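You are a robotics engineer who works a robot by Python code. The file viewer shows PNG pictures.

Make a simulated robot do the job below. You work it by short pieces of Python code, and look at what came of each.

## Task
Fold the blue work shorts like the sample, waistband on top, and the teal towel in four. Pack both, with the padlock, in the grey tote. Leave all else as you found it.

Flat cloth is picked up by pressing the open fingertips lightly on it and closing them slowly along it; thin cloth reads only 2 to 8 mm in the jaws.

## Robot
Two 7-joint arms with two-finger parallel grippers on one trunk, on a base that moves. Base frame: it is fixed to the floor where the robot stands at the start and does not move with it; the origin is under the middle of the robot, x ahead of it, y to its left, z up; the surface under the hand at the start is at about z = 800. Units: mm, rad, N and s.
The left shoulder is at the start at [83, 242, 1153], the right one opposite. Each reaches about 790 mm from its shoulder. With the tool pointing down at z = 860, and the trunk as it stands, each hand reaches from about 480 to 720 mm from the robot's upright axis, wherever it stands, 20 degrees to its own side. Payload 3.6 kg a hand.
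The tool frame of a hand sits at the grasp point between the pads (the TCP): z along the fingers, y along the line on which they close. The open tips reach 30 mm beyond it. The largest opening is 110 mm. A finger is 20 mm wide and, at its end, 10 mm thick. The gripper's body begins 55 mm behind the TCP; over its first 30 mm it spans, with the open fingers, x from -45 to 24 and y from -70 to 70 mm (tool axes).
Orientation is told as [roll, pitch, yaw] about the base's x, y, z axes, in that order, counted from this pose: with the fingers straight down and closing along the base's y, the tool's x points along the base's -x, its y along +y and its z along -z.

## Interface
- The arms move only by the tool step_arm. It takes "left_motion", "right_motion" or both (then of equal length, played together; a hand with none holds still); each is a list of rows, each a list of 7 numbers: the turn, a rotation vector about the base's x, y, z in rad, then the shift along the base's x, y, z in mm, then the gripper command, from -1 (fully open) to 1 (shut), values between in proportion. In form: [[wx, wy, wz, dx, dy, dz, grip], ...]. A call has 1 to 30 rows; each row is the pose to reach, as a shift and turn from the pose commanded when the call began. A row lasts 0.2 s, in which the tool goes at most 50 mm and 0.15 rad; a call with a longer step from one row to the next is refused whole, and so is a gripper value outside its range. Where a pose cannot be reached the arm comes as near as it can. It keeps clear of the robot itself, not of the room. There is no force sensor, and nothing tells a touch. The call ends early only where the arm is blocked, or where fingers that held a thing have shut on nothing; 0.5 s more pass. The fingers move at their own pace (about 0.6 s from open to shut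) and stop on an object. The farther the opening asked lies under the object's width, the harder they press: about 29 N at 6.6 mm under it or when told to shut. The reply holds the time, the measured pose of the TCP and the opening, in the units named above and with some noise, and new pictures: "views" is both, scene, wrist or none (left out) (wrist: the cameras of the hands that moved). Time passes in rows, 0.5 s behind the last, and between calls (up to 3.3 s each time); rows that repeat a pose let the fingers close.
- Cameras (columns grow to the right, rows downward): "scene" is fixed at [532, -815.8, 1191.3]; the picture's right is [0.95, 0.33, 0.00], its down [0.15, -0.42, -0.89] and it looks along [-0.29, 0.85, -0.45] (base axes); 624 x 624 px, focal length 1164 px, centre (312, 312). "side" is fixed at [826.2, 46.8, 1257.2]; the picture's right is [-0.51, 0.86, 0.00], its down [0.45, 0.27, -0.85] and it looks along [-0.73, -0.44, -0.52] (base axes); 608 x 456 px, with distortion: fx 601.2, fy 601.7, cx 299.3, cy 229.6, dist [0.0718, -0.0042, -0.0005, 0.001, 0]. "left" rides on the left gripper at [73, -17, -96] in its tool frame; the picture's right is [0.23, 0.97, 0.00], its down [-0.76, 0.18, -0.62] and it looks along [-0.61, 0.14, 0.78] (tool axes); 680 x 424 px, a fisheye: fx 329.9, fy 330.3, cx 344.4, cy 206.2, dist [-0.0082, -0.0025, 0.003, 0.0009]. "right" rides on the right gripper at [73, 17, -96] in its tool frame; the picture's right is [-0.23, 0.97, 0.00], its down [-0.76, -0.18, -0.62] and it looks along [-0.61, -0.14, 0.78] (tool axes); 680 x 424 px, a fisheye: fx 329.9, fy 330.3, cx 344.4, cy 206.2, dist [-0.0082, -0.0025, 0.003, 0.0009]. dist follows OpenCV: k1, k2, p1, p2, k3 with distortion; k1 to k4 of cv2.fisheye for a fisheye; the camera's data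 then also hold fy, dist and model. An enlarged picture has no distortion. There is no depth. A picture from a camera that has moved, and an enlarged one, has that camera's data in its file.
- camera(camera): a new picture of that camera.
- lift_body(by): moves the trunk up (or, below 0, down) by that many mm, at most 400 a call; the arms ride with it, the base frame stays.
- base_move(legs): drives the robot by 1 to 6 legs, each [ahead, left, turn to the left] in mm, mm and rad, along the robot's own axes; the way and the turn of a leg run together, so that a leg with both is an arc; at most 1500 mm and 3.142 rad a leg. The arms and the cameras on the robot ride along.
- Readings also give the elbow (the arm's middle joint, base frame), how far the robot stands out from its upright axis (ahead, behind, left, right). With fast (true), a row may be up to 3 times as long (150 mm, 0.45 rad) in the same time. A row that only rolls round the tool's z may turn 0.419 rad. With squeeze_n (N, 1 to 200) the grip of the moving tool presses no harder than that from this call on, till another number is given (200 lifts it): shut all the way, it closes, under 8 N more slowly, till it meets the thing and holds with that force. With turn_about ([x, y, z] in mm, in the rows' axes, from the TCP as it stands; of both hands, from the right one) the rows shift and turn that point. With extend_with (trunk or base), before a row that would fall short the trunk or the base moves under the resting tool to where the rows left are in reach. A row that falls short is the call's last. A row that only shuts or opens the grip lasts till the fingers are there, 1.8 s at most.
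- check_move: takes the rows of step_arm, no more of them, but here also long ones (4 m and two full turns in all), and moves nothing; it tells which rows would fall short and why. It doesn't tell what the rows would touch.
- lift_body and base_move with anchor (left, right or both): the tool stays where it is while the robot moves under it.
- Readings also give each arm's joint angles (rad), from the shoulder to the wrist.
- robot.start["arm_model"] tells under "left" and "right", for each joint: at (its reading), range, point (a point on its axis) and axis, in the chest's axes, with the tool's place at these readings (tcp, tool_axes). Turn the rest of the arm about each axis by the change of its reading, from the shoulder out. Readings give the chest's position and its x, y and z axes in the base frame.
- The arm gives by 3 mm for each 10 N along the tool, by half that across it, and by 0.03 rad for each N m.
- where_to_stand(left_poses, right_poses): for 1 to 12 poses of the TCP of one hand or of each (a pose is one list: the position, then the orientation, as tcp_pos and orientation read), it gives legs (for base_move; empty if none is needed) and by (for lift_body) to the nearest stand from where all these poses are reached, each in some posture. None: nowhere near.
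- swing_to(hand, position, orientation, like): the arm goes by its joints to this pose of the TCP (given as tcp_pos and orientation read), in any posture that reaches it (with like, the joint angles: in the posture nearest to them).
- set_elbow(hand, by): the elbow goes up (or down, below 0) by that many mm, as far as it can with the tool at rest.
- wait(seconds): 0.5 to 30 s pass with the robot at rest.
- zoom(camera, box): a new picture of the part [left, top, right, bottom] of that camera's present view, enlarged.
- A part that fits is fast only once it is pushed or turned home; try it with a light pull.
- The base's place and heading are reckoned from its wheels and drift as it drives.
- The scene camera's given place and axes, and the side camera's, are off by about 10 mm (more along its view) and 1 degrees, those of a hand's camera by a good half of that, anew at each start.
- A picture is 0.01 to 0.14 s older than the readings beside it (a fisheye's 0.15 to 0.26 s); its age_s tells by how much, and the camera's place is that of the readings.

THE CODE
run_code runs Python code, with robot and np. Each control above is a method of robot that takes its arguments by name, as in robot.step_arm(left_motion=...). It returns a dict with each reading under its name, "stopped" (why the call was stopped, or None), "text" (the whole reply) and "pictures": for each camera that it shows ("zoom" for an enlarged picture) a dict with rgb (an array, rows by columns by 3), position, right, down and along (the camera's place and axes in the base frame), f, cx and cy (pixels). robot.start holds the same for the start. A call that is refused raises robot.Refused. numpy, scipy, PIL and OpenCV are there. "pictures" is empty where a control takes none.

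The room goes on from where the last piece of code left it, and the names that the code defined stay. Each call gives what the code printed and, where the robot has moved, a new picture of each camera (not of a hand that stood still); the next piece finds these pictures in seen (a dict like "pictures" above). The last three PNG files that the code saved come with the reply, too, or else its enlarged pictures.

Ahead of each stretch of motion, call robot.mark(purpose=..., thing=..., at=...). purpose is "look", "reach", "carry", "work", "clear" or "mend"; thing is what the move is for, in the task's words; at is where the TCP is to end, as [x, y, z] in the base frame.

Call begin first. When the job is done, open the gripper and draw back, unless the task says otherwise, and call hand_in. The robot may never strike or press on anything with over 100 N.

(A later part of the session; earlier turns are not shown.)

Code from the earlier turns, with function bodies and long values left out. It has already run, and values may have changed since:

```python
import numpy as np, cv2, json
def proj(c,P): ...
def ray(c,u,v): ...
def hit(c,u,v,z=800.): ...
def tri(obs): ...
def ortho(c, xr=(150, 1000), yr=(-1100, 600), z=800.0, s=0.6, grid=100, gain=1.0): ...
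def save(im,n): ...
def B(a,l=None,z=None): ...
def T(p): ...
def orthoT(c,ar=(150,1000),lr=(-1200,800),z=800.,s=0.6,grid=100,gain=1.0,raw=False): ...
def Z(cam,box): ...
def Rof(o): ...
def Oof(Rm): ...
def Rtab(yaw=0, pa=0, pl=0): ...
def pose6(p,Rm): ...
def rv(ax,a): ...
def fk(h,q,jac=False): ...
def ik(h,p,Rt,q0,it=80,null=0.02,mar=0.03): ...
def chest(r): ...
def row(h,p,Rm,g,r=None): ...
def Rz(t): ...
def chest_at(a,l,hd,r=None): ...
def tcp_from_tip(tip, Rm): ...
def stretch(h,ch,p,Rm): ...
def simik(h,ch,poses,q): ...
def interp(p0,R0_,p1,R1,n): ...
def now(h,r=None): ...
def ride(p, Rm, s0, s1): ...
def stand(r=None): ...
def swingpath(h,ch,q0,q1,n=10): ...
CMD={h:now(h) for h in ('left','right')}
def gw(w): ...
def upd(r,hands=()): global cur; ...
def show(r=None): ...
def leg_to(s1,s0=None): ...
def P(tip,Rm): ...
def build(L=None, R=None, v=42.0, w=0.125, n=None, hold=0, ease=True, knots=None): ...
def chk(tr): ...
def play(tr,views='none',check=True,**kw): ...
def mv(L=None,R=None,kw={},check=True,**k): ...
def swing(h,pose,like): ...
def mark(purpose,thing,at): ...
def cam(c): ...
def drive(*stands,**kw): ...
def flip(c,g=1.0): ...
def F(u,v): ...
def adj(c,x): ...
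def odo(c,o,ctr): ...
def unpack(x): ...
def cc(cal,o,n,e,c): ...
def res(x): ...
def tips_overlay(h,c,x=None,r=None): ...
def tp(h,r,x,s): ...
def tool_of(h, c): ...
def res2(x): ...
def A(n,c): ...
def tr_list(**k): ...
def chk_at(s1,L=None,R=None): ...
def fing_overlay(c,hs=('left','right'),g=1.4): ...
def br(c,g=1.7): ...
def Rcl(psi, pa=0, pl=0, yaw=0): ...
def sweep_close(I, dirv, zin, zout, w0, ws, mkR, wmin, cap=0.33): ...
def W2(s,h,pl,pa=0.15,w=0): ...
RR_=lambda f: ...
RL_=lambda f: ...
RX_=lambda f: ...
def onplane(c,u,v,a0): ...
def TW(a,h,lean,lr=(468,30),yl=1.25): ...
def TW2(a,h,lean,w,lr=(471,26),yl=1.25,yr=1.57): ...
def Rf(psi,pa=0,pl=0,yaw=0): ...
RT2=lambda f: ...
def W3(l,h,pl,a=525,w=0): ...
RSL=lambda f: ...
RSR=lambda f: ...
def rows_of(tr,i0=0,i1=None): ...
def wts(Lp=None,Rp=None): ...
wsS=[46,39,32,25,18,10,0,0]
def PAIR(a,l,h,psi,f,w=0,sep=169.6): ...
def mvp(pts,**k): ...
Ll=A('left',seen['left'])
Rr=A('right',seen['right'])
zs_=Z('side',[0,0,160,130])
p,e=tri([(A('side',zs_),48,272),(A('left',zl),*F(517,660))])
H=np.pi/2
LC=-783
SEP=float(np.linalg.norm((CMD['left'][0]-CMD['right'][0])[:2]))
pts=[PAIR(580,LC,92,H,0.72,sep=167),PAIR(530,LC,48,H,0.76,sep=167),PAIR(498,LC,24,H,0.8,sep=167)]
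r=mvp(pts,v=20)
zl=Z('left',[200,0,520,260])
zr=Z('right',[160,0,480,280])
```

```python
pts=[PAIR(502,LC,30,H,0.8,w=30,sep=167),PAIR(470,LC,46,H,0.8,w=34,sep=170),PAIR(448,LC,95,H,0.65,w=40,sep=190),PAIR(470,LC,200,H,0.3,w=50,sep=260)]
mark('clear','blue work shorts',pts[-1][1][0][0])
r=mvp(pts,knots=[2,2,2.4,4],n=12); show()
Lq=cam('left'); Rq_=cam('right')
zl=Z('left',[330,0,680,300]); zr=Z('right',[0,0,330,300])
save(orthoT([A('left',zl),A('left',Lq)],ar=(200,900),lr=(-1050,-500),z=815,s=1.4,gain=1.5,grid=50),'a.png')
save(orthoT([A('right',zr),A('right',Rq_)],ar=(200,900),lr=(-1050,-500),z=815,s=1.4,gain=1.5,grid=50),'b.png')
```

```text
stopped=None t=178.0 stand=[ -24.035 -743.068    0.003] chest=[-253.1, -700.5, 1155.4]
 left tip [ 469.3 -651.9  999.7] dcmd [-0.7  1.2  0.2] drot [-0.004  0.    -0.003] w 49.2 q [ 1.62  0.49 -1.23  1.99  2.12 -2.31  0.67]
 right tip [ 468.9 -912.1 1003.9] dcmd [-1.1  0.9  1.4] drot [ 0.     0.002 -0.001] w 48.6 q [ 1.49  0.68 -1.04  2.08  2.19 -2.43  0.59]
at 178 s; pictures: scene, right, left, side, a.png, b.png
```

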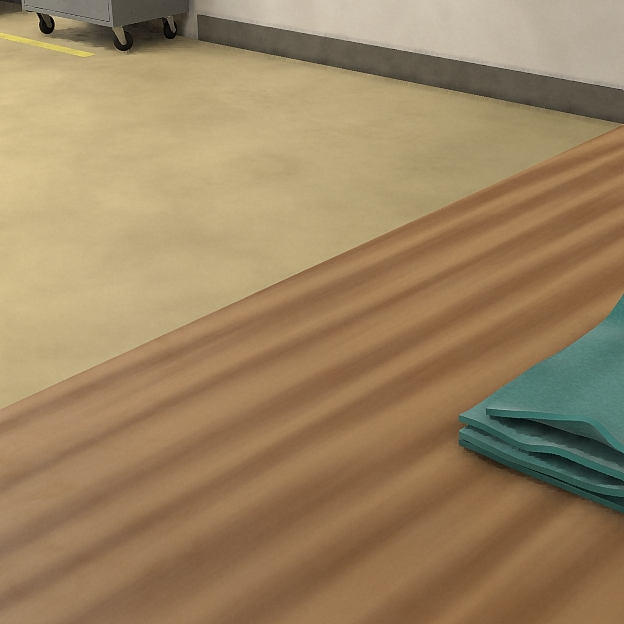

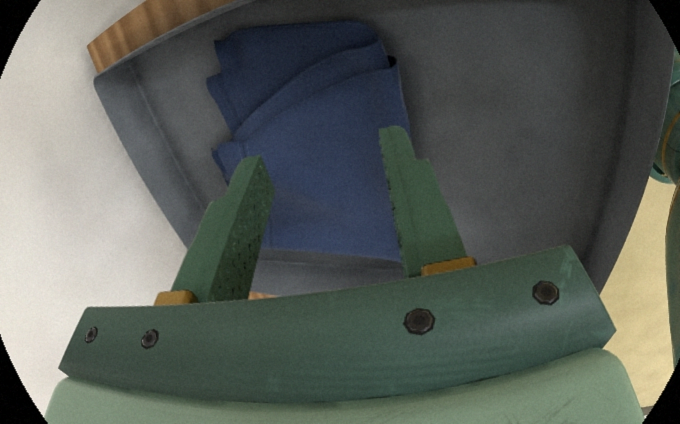

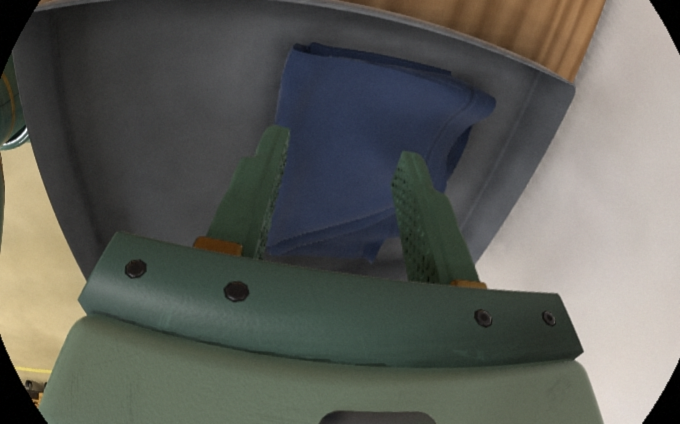

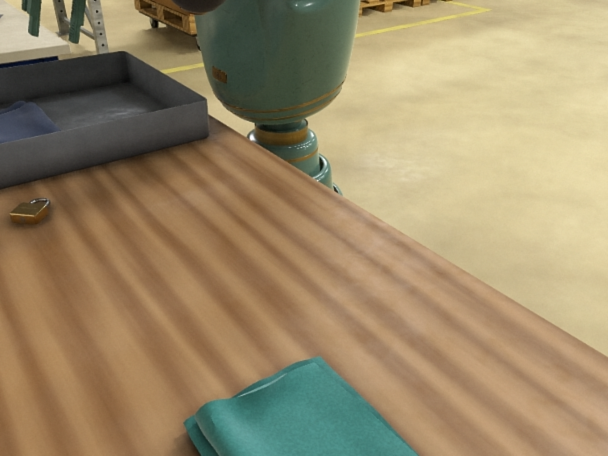

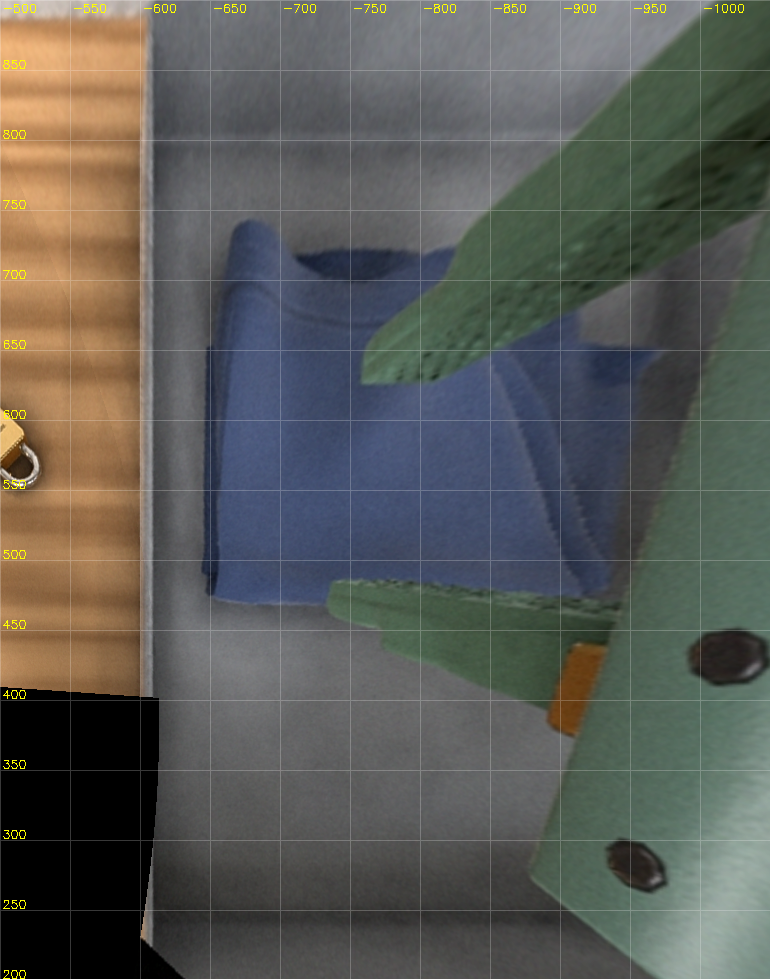

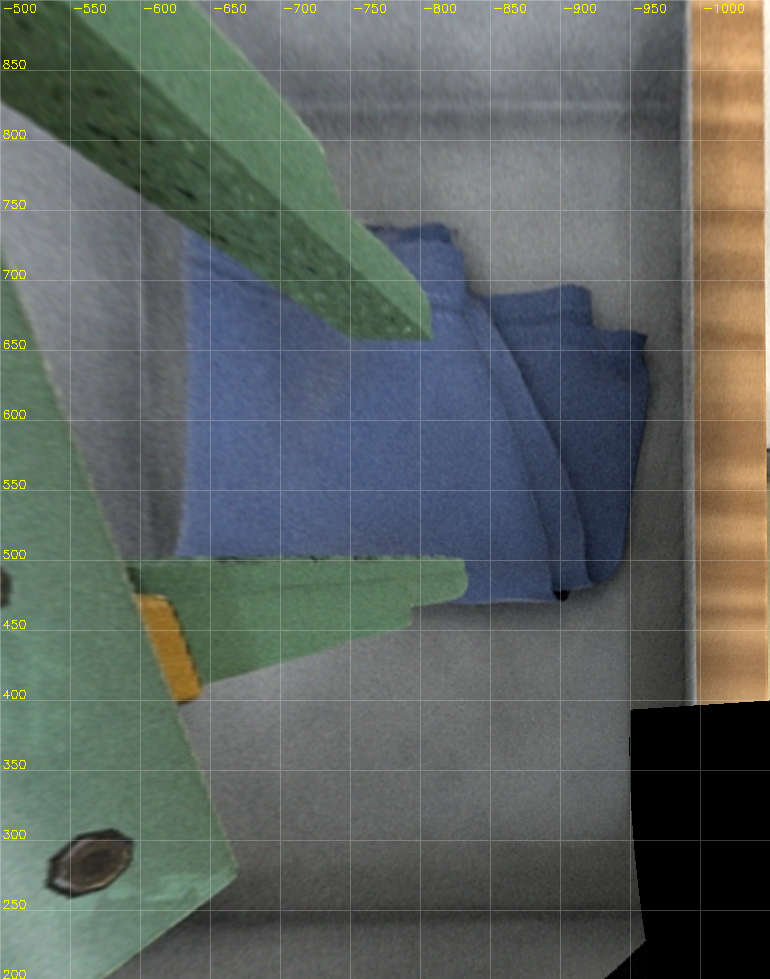

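```python
PT_=-0.1; dT=np.array([-np.sin(PT_),np.cos(PT_)]); RT3=lambda f: Rf(PT_,0.2,-f)
cT=np.array([525.,222.]); s1=(-25,-255,0.0)
c_=chk_at(s1,L=[P([480,0,980],Rf(-0.8,0.2,0)),P([*cT,870],RT3(0.22)),P([cT[0],cT[1]-20,805],RT3(0.35))]); print(c_)
if 'every row' in c_:
    mark('reach','teal towel',P([*cT,805],RT3(0.22))[0])
    r=drive(s1); show()
    r=mv(L=[(P([500,80,945],Rf(-0.6,0.2,-0.1)),53),(P([cT[0],cT[1]+6,872],RT3(0.22)),53)]); show()
    Lq=cam('left'); zl=Z('left',[60,0,480,230])
    save(orthoT([A('left',zl),A('left',Lq)],ar=(400,700),lr=(-50,400),z=812,s=2,gain=1.3,grid=50),'a.png')
```

```text
every row is in reach
stopped=None t=181.2 stand=[ -19.067 -266.772   -0.014] chest=[-62.5, -263.7, 1155.3]
 left tip [ 473.5 -178.2  999.8] dcmd [0. 0. 0.] drot [0. 0. 0.] w 49.2 q [ 1.62  0.49 -1.23  1.99  2.12 -2.31  0.67]
 right tip [ 471.1 -438.8 1003.5] dcmd [0. 0. 0.] drot [0. 0. 0.] w 48.6 q [ 1.49  0.68 -1.04  2.08  2.19 -2.43  0.59]
stopped=None t=184.5 stand=[ -19.041 -267.087   -0.014] chest=[-62.7, -264.2, 1155.0]
 left tip [524.7 227.6 872.2] dcmd [-0.2 -0.3  0.2] drot [-0.003  0.001 -0.006] w 52.2 q [ 1.16  1.18 -0.94  1.24  2.09 -1.68  0.41]
 right tip [ 471.1 -439.4 1003.3] dcmd [ 0.  -0.5 -0.2] drot [0. 0. 0.] w 48.6 q [ 1.49  0.68 -1.05  2.08  2.19 -2.43  0.59]
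at 184 s; pictures: scene, right, left, side, a.png
```

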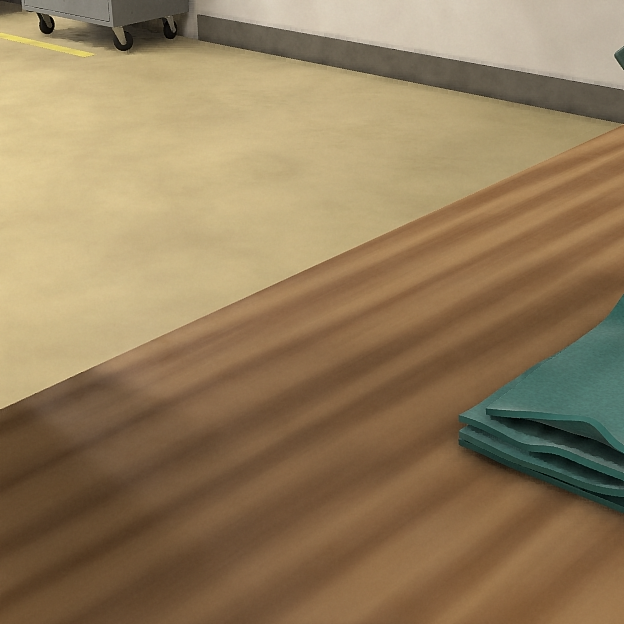

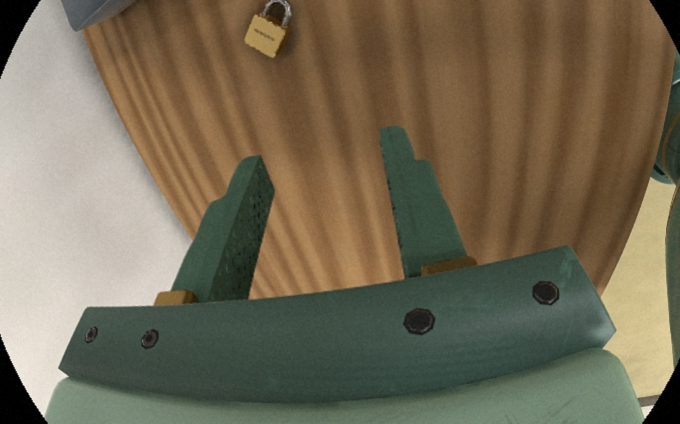

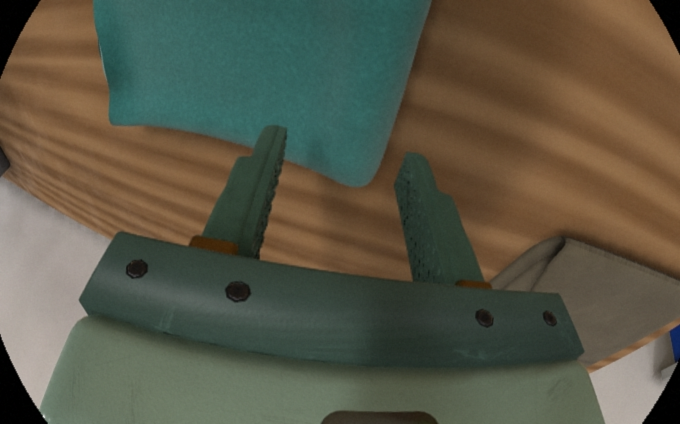

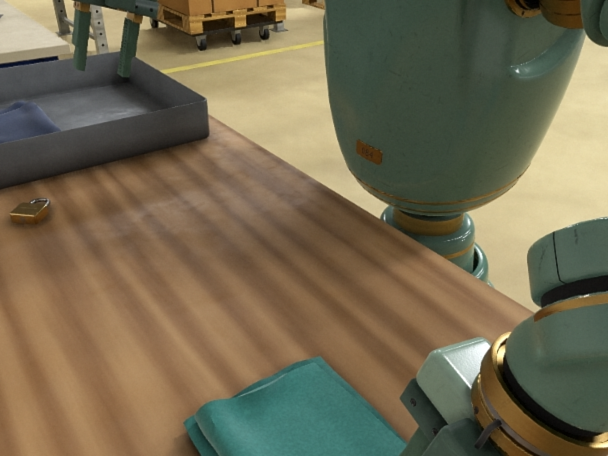

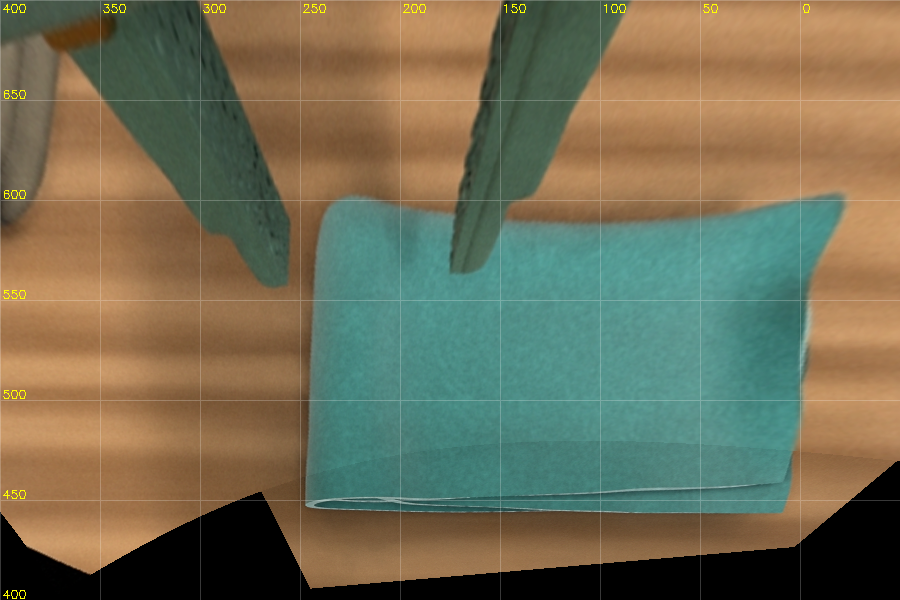

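```python
PT_=-0.04; dT=np.array([-np.sin(PT_),np.cos(PT_)]); cT=np.array([523.,225.])
r=mv(L=[(P([cT[0],cT[1]+3,836],RT3(0.22)),53),(P([*cT,806],RT3(0.22)),53)],v=16); show()
p,Rm=now('left'); zc=T(p+30*Rm[:,2])[2]; print(zc)
if 805.5<zc<812:
    zo=min(zc,808)-6.9-1.5
    r=play(tr_list(left=sweep_close(cT-dT*25.5,dT,zo+13,zo,53,wsS,RT3,13,cap=0.35))); show()
zl=Z('left',[220,30,470,230]); save(flip(zl,1.4),'a.png')
```

```text
stopped=None t=186.0 stand=[ -19.041 -267.087   -0.014] chest=[-63.1, -264.3, 1155.1]
 left tip [522.3 224.9 807.9] dcmd [-0.7 -0.   1.9] drot [-0.003  0.001 -0.002] w 51.9 q [ 1.03  1.14 -0.94  1.2   1.99 -1.48  0.35]
 right tip [ 470.9 -439.4 1003.4] dcmd [-0.3 -0.7 -0.1] drot [ 0.002 -0.     0.   ] w 48.6 q [ 1.49  0.68 -1.05  2.08  2.19 -2.43  0.59]
807.9179559080847
stopped=None t=187.9 stand=[ -19.041 -267.087   -0.014] chest=[-63.2, -264.4, 1155.3]
 left tip [522.2 205.7 807.6] dcmd [-0.1  0.   4.1] drot [ 0.003 -0.002  0.003] w 15.9 q [ 1.01  1.12 -0.91  1.16  2.11 -1.49  0.31]
 right tip [ 470.5 -439.5 1003.5] dcmd [-0.7 -0.7  0. ] drot [ 0.002 -0.     0.   ] w 48.6 q [ 1.49  0.68 -1.05  2.08  2.19 -2.43  0.59]
at 188 s; pictures: scene, left, side, a.png
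```

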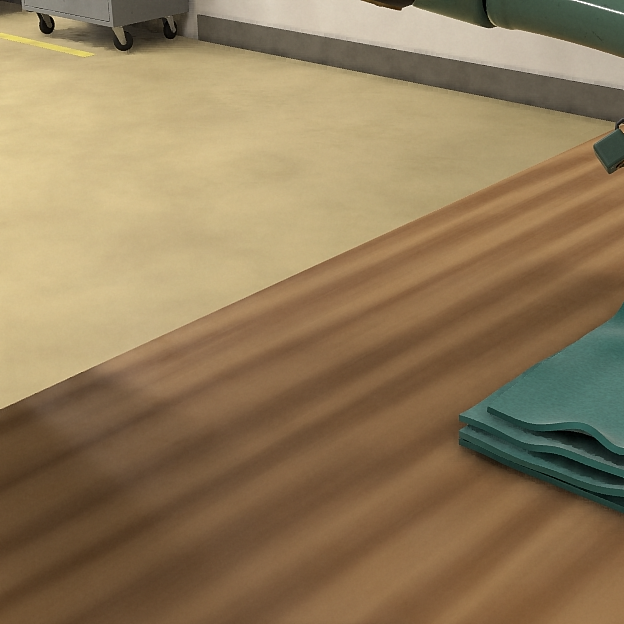

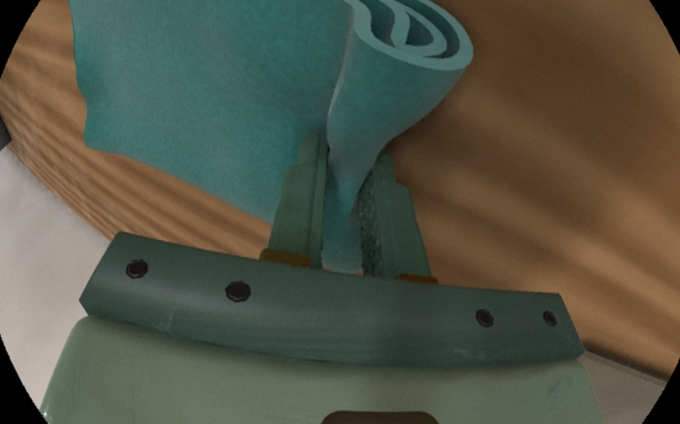

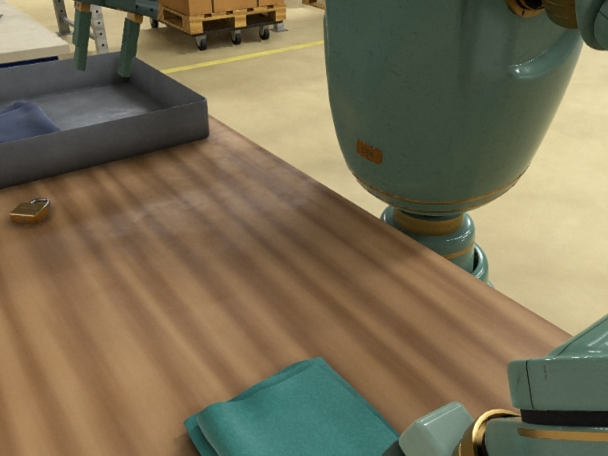

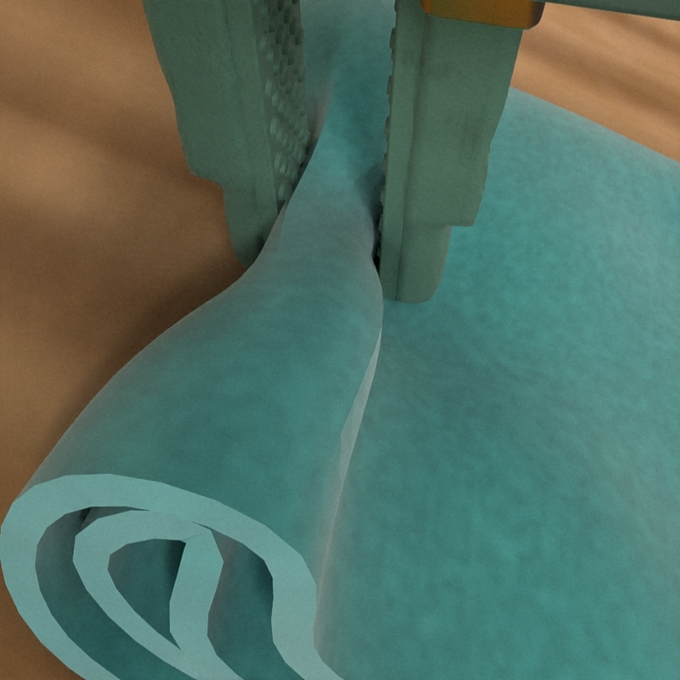

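```python
def W4(a,l,h,f,pa=0.2,psi=0,w=0): return (P([a,l,799.5+h],Rf(psi,pa,-f)),w)
s1=(-50,-770,0.0)
lay=[W4(355,-900,300,0.3,0.1),W4(355,-965,225,0.4,0.1),W4(355,-850,115,0.42,0.1),W4(355,-735,22,0.45,0.1)]
print(chk_at(s1,L=[x[0] for x in lay],R=[P([380,-1170,1020],Rtab(0.9,0.15))]*4))
mark('carry','teal towel',lay[-1][0][0])
Lw=[W4(522,188,62,0.35,psi=PT_),W4(515,140,155,0.3,psi=PT_),W4(480,40,265,0.25,0.15),W4(410,-160,325,0.25,0.1)]
Rw=[(P([465,-470,1008],Rtab(1.5,0.28)),48),(P([450,-540,1012],Rtab(1.3,0.22)),48),(P([425,-620,1018],Rtab(1.05,0.18)),48),(P([411,-667,1020],Rtab(0.9,0.15)),48)]
r=mv(L=Lw,R=Rw,v=28); show()
```

```text
every row is in reach
stopped=None t=193.1 stand=[ -19.041 -267.087   -0.014] chest=[-63.2, -264.2, 1156.4]
 left tip [ 410.1 -160.2 1124.1] dcmd [ 0.  -0.2 -0.4] drot [ 0.    -0.001 -0.001] w 14.1 q [ 1.98  0.7  -1.22  1.98  2.6  -2.07  2.1 ]
 right tip [ 410.6 -668.  1019.5] dcmd [-0.4 -1.  -0.5] drot [ 0.001  0.    -0.   ] w 48.6 q [ 1.38  1.37 -0.87  2.05  2.37 -2.23  0.53]
at 193 s; pictures: scene, right, left, side
```

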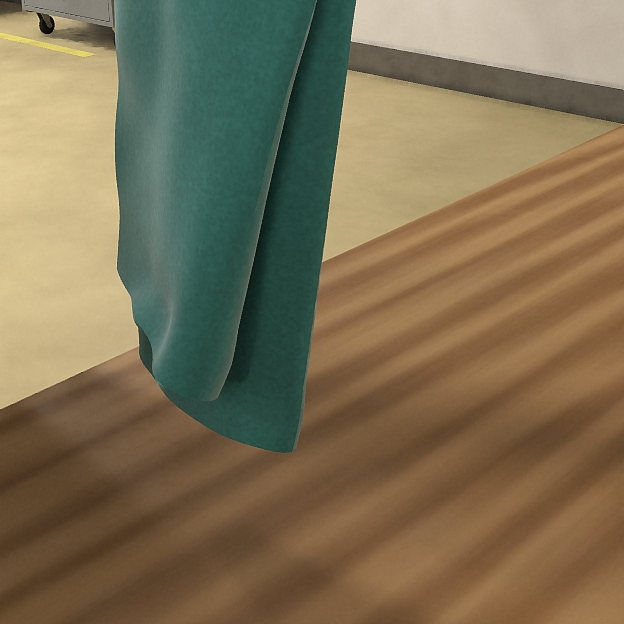

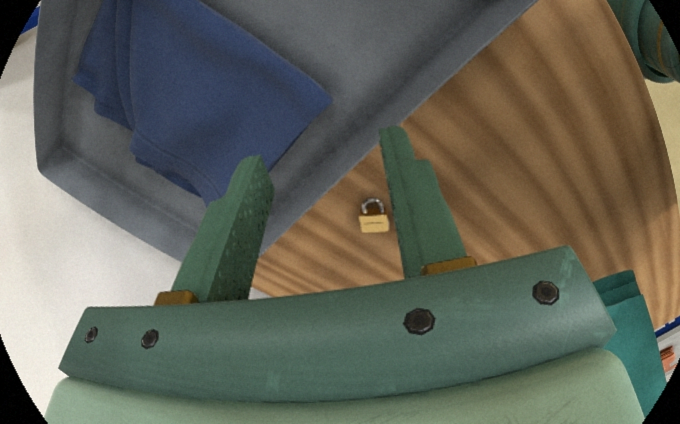

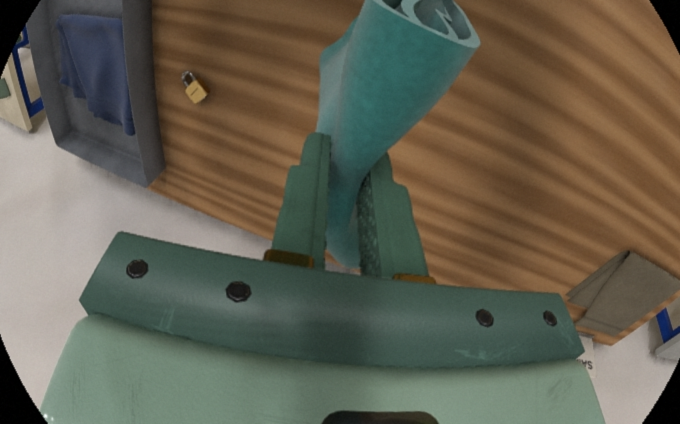

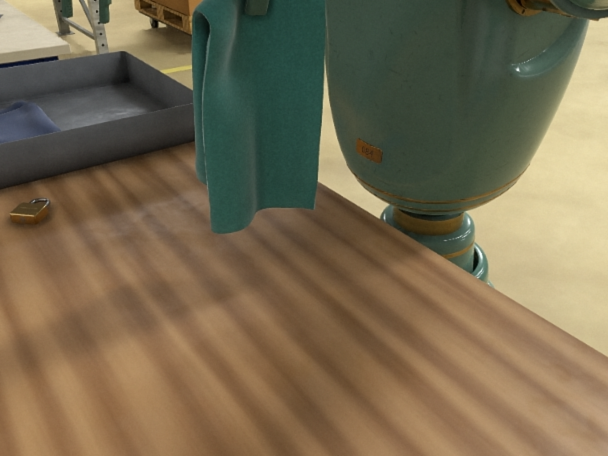

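```python
Sd=A('side',seen['side']); Sc=A('scene',seen['scene'])
p,e=tri([(Sd,215,233),(Sc,295,451)]); print('bottom far corner',T(p).round(),e)
p,e=tri([(Sd,314,208),(Sc,140,358)]); print('bottom near corner',T(p).round(),e)
p,e=tri([(Sd,198,180),(Sc,215,400)]); print('top far corner',T(p).round(),e)
zp2=Z('right',[345,185,405,245]); save(flip(zp2,1.3),'a.png')
r=drive(s1); show()
Lq=cam('left'); Rq_=cam('right')
save(orthoT(A('left',Lq),ar=(180,900),lr=(-1080,-400),z=803,s=1.3,gain=1.4,grid=50),'b.png')
save(orthoT(A('right',Rq_),ar=(180,900),lr=(-1080,-400),z=877,s=1.3,gain=1.4,grid=50),'c.png')
```

```text
bottom far corner [ 463. -174.  874.] [0.8706594206298623, 0.8706594206298145]
bottom near corner [ 327. -160.  871.] [2.2025187777980046, 2.2025187777978856]
top far corner [ 456. -221.  921.] [0.7465907440640165, 0.7465907440638623]
stopped=None t=199.9 stand=[ -48.935 -762.414   -0.003] chest=[-284.3, -708.1, 1156.5]
 left tip [ 379.7 -653.1 1124.4] dcmd [0. 0. 0.] drot [0. 0. 0.] w 14.1 q [ 1.98  0.7  -1.22  1.99  2.6  -2.07  2.1 ]
 right tip [  383.7 -1160.8  1019.4] dcmd [0. 0. 0.] drot [0. 0. 0.] w 48.6 q [ 1.38  1.37 -0.87  2.05  2.37 -2.23  0.53]
at 200 s; pictures: scene, right, left, side, a.png, b.png, c.png
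```

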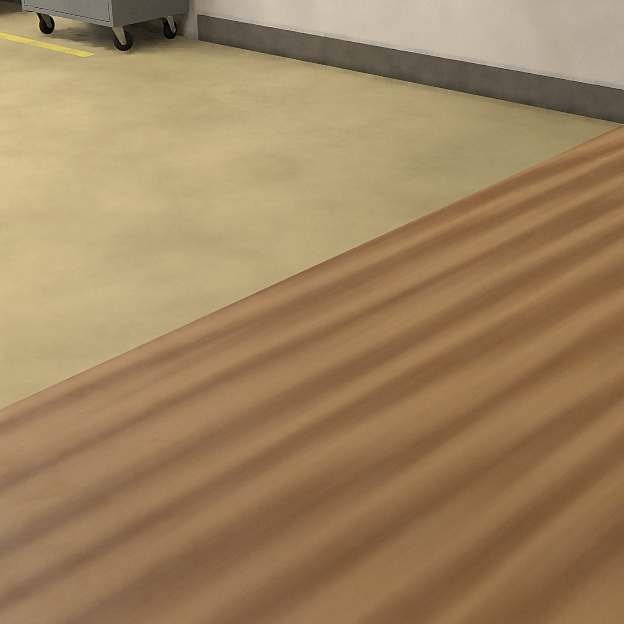

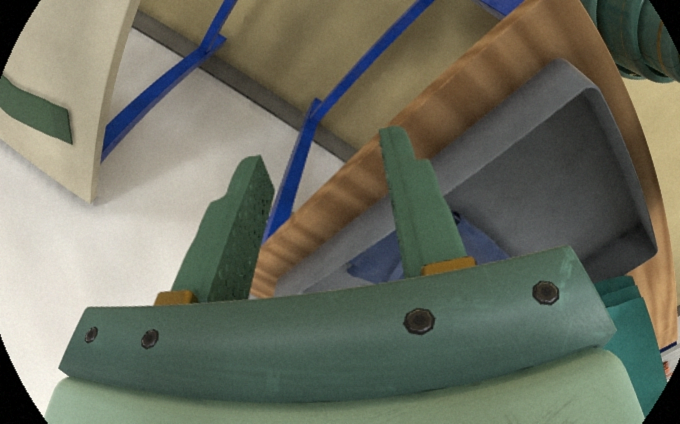

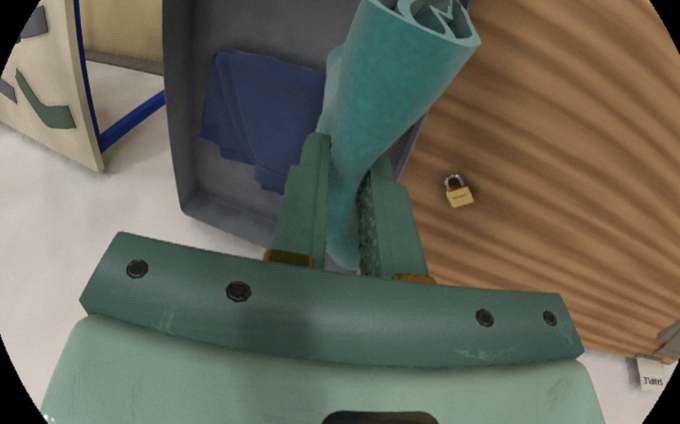

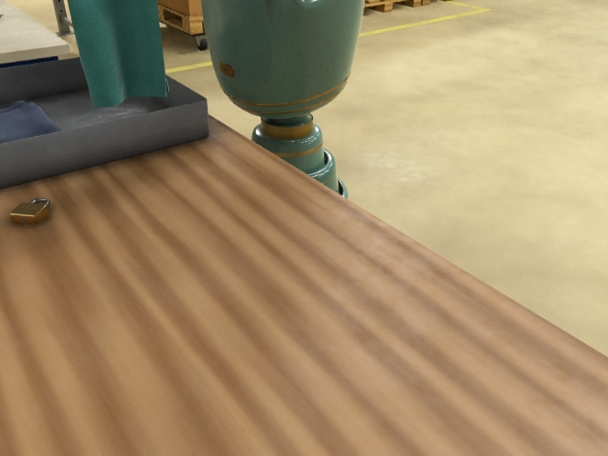

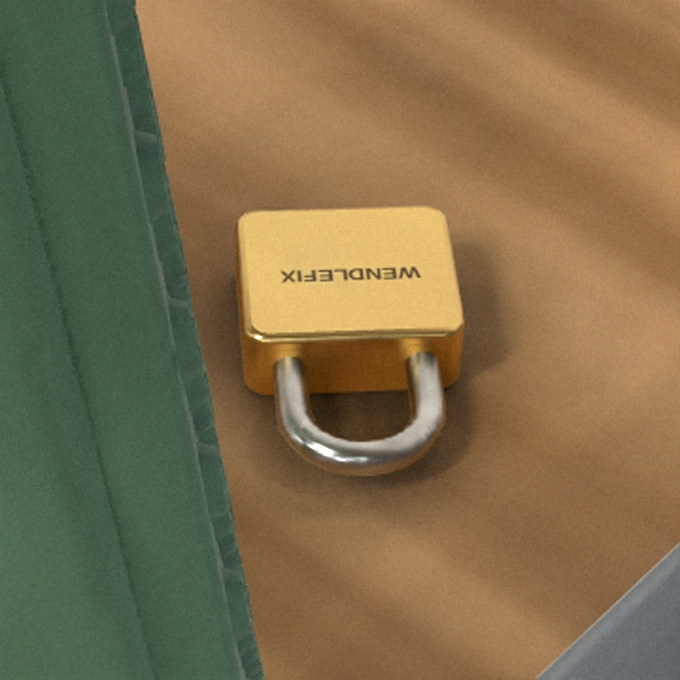

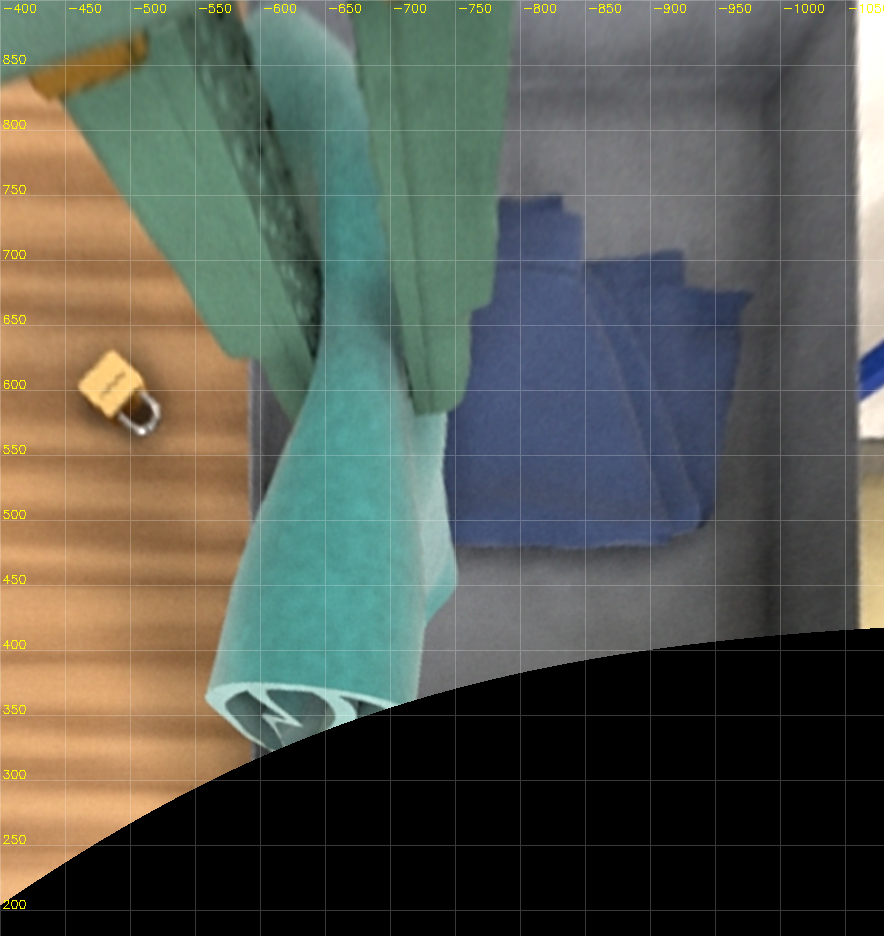

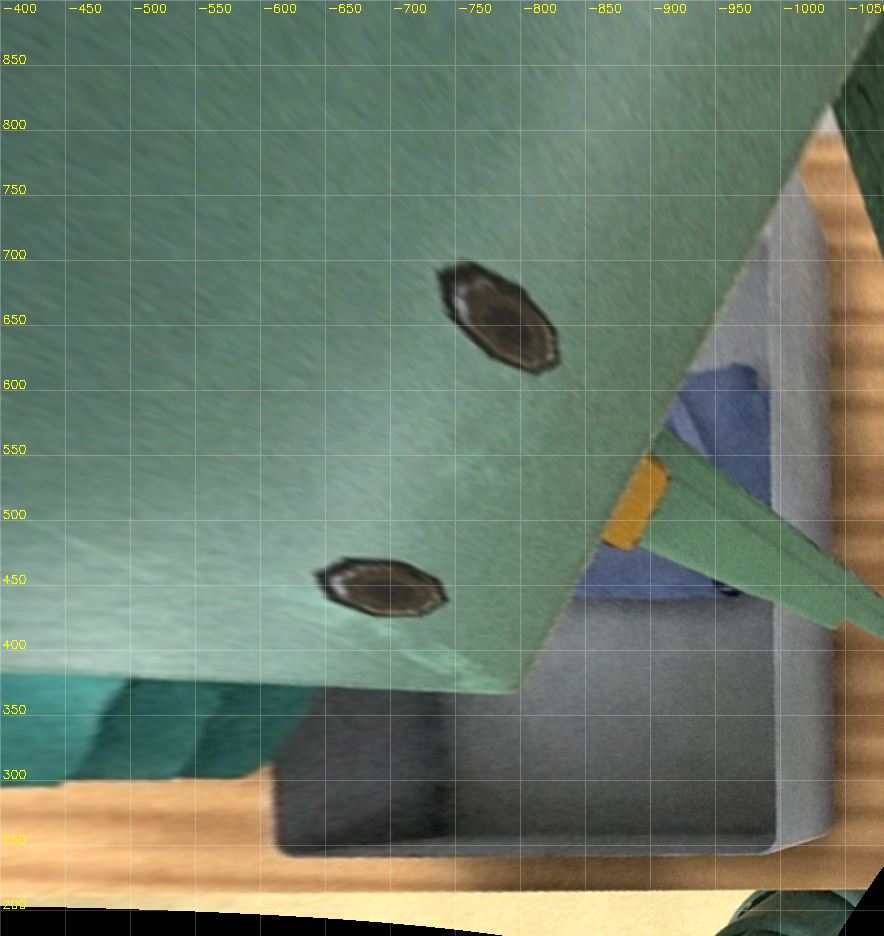

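```python
zs_=Z('side',[40,0,220,150]); save(br(zs_,1.6),'a.png')
Lw=[W4(368,-820,315,0.15,0.2),W4(362,-938,272,0.1,0.2)]
r=mv(L=Lw,v=25); show()
if r and not r['stopped']:
    zr=Z('right',[420,60,680,320]); save(flip(zr,1.5),'b.png')
    Lw=[W4(362,-925,238,0.15),W4(362,-880,195,0.25),W4(362,-815,132,0.3)]
    r=mv(L=Lw,v=20); show()
    zs_=Z('side',[20,0,220,160]); save(br(zs_,1.6),'c.png')
```

```text
stopped=None t=205.1 stand=[ -48.961 -762.099   -0.003] chest=[-283.2, -708.3, 1155.3]
 left tip [ 362.6 -937.7 1071.6] dcmd [0.6 0.3 0.1] drot [-0.001  0.002 -0.004] w 13.8 q [ 2.04 -0.26 -1.42  1.36  2.28 -1.98  2.31]
 right tip [  384.2 -1160.7  1019.3] dcmd [ 0.5  0.1 -0.1] drot [0. 0. 0.] w 48.6 q [ 1.38  1.37 -0.87  2.05  2.38 -2.24  0.54]
stopped=None t=208.1 stand=[ -48.961 -762.099   -0.003] chest=[-283.8, -708.1, 1156.0]
 left tip [ 361.8 -814.8  931.3] dcmd [-0.2  0.1 -0.2] drot [ 0.004 -0.001 -0.003] w 10.8 q [ 1.63  0.28 -1.51  2.05  1.73 -1.68  2.31]
 right tip [  383.9 -1160.9  1019.3] dcmd [ 0.1 -0.1 -0.1] drot [0. 0. 0.] w 48.6 q [ 1.38  1.37 -0.87  2.05  2.37 -2.24  0.54]
at 208 s; pictures: scene, left, side, a.png, b.png, c.png
```

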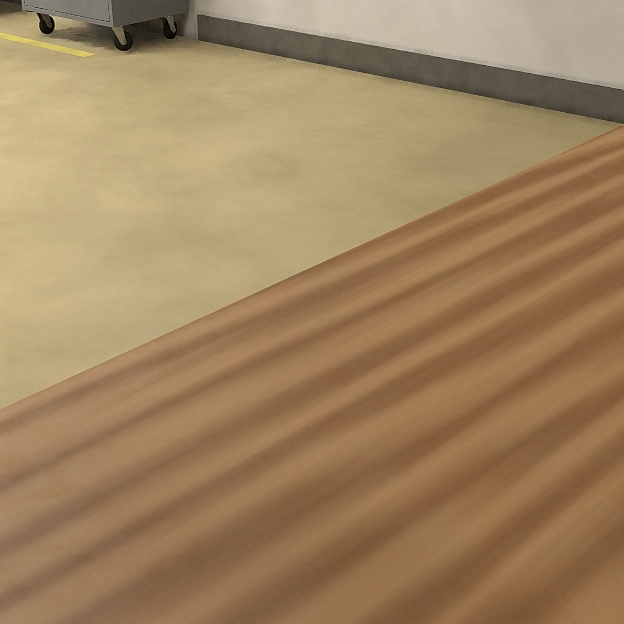

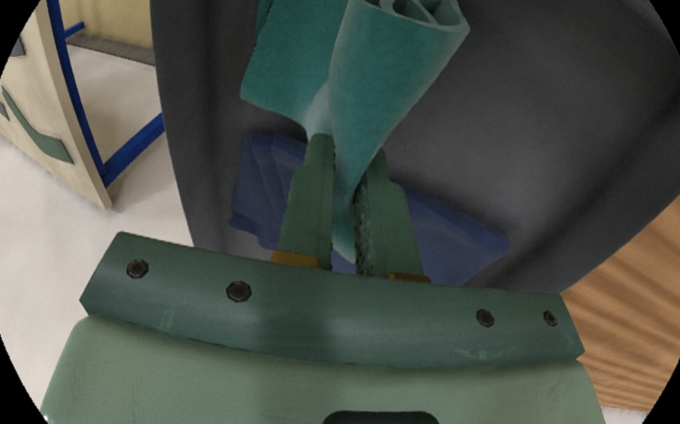

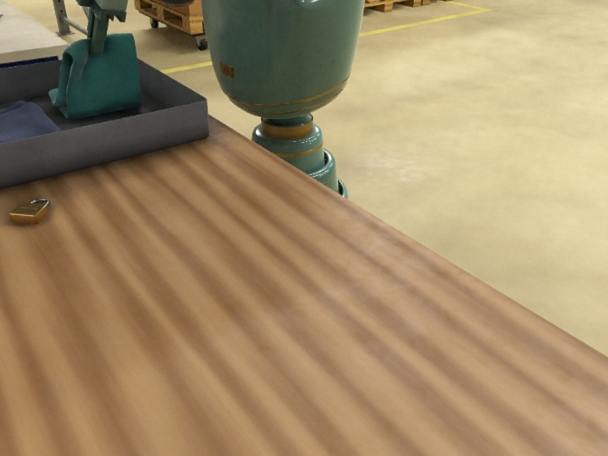

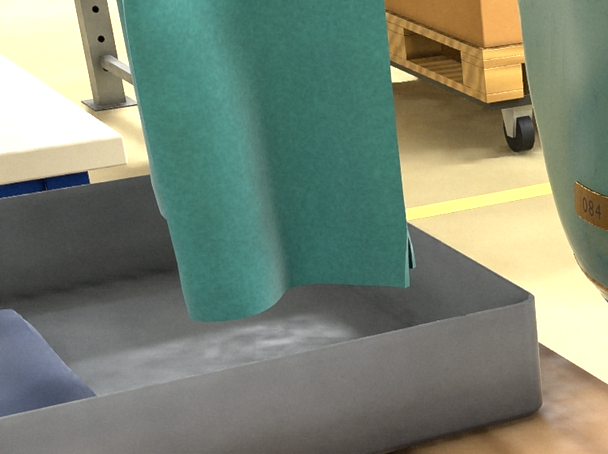

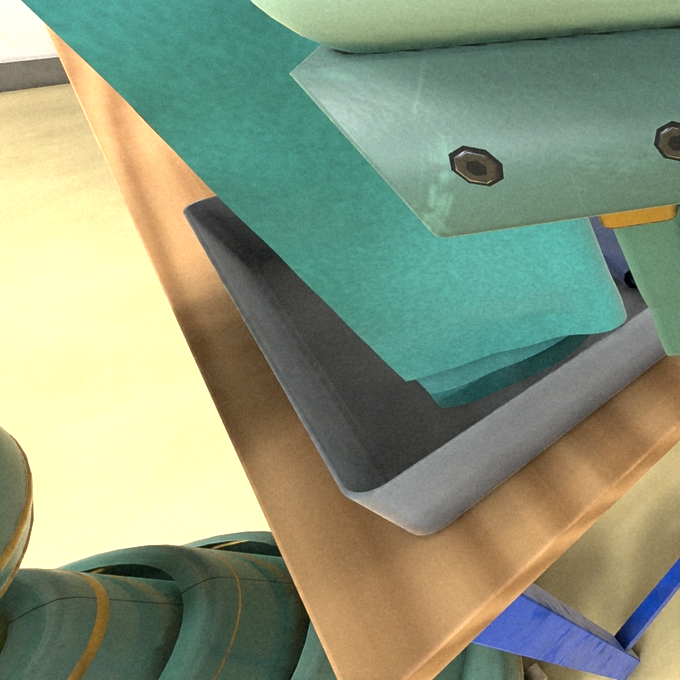

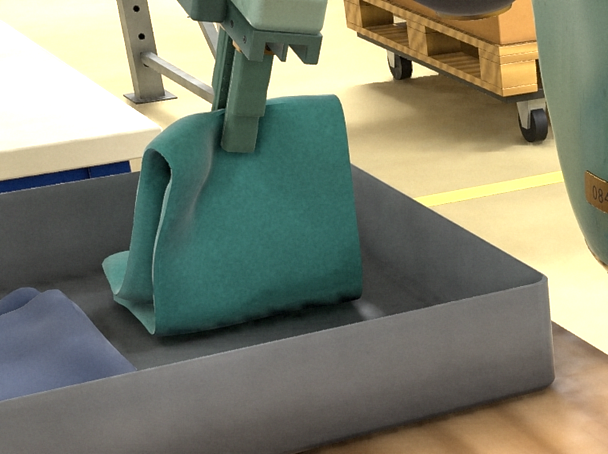

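```python
Ll=A('left',seen['left']); print([T(hit(Ll,u,v,z)).round() for u,v,z in [(240,96,825),(258,5,808),(270,10,815)]])
Lw=[W4(362,-762,80,0.28),W4(362,-718,40,0.22),W4(362,-698,21,0.17)]
r=mv(L=Lw,v=18); show()
zs_=Z('side',[20,20,220,170]); save(br(zs_,1.6),'a.png')
zr=Z('right',[420,60,680,320]); save(flip(zr,1.5),'b.png')
zl=Z('left',[60,0,480,260]); save(flip(zl,1.5),'c.png')
```

```text
[array([ 433., -938.,  825.]), array([ 351., -936.,  808.]), array([ 350., -921.,  815.])]
stopped=None t=210.5 stand=[ -48.961 -762.099   -0.003] chest=[-284.5, -707.9, 1156.9]
 left tip [ 361.9 -697.8  822.2] dcmd [-0.1  0.4  1.7] drot [-0.005 -0.    -0.003] w 10.8 q [ 1.39  0.59 -1.62  2.16  1.47 -1.63  2.12]
 right tip [  383.7 -1160.8  1019.3] dcmd [-0.1 -0.  -0.1] drot [0. 0. 0.] w 48.6 q [ 1.38  1.37 -0.87  2.05  2.37 -2.23  0.53]
at 211 s; pictures: scene, left, side, a.png, b.png, c.png
```

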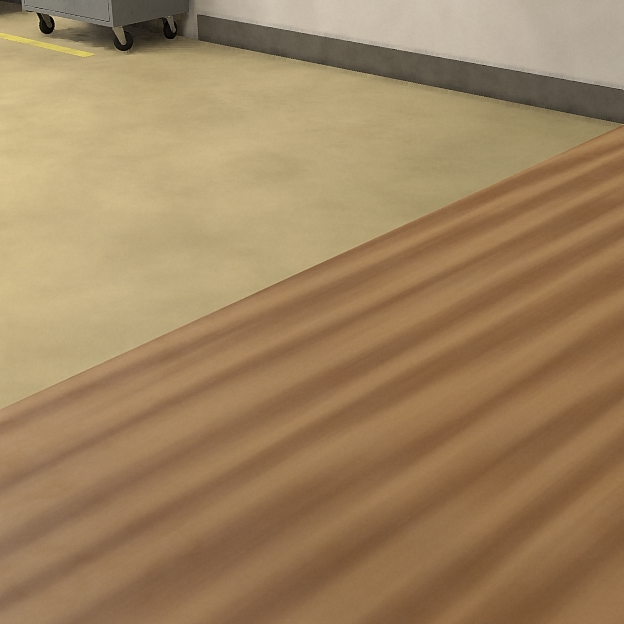

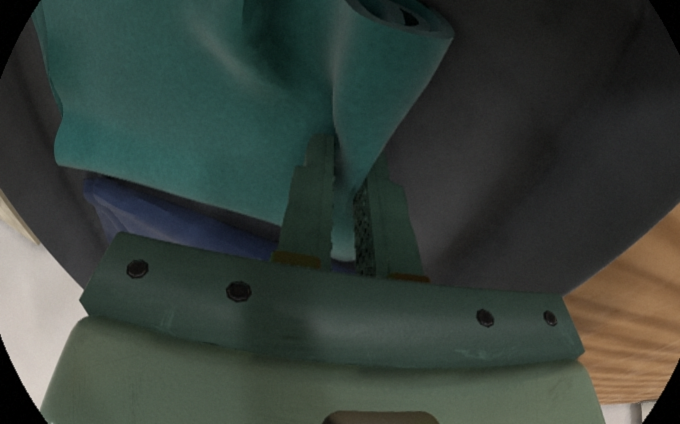

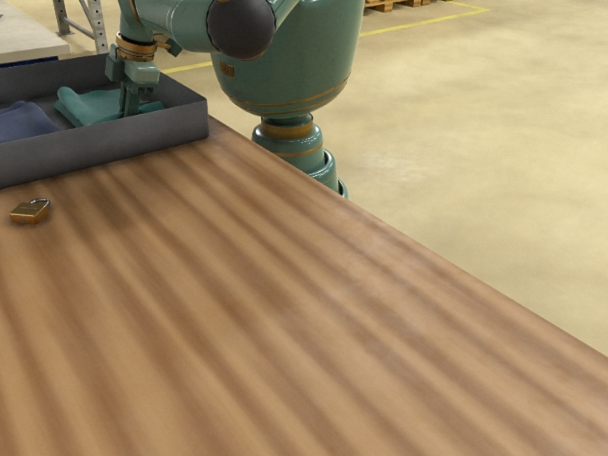

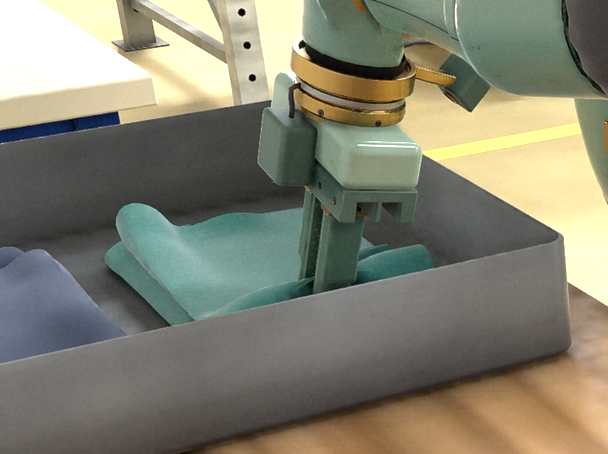

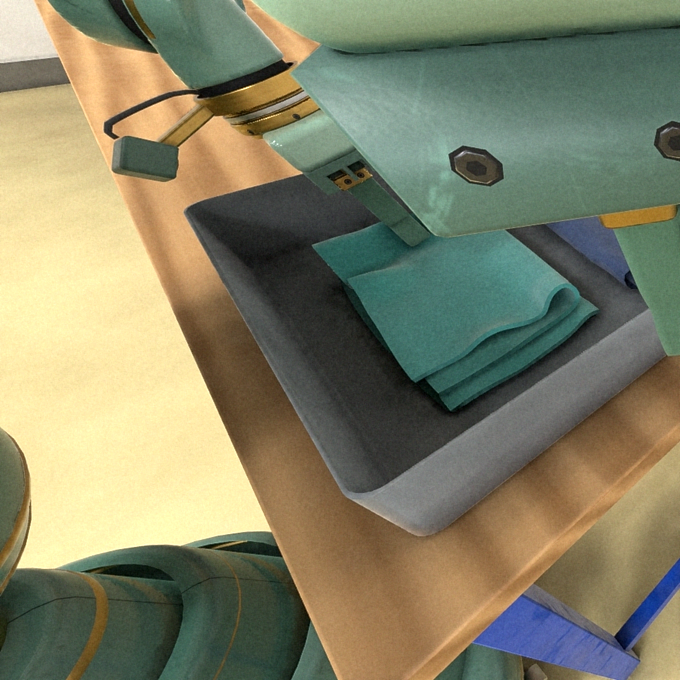

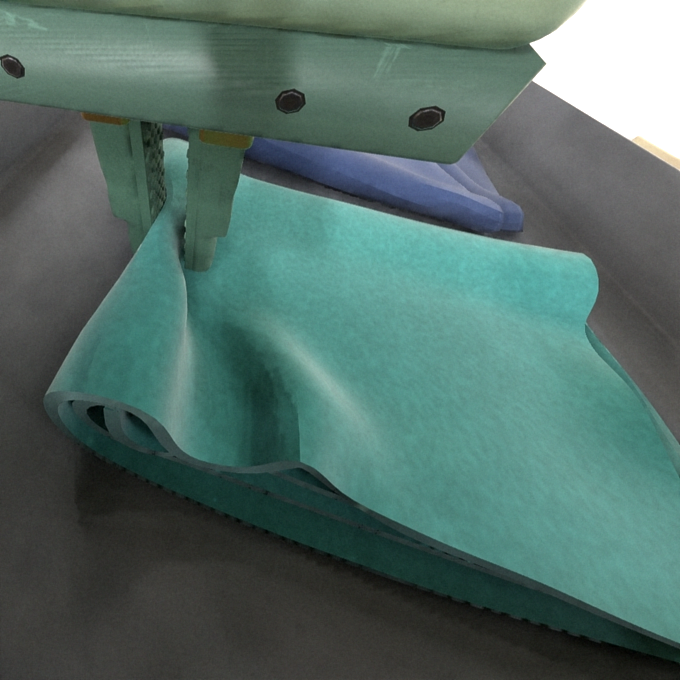

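```python
mark('clear','teal towel',W4(400,-670,190,0)[0][0])
r=mv(L=[W4(362,-686,27,0.17,w=40),W4(362,-682,80,0.12,w=46),W4(385,-680,185,0.0,0.1,w=62)],knots=[2.2,2,2.6],n=8); show()
Lq=cam('left'); zl=Z('left',[60,0,480,200]); zr=Z('right',[440,80,660,300])
save(flip(zl,1.5),'a.png'); save(flip(zr,1.5),'b.png')
save(orthoT([A('left',zl),A('left',Lq)],ar=(200,700),lr=(-1050,-400),z=815,s=1.5,gain=1.4,grid=50),'c.png')
```

```text
stopped=None t=213.1 stand=[ -48.961 -762.099   -0.003] chest=[-284.2, -707.9, 1156.7]
 left tip [ 385.5 -680.2  984.8] dcmd [ 0.4 -0.1  0.2] drot [-0.002 -0.001 -0.004] w 61.8 q [ 1.89  0.52 -1.56  2.04  2.24 -1.93  2.14]
 right tip [  383.9 -1160.7  1019.3] dcmd [ 0.2  0.1 -0.1] drot [0. 0. 0.] w 48.6 q [ 1.38  1.37 -0.87  2.05  2.37 -2.23  0.53]
at 213 s; pictures: scene, left, side, a.png, b.png, c.png
```

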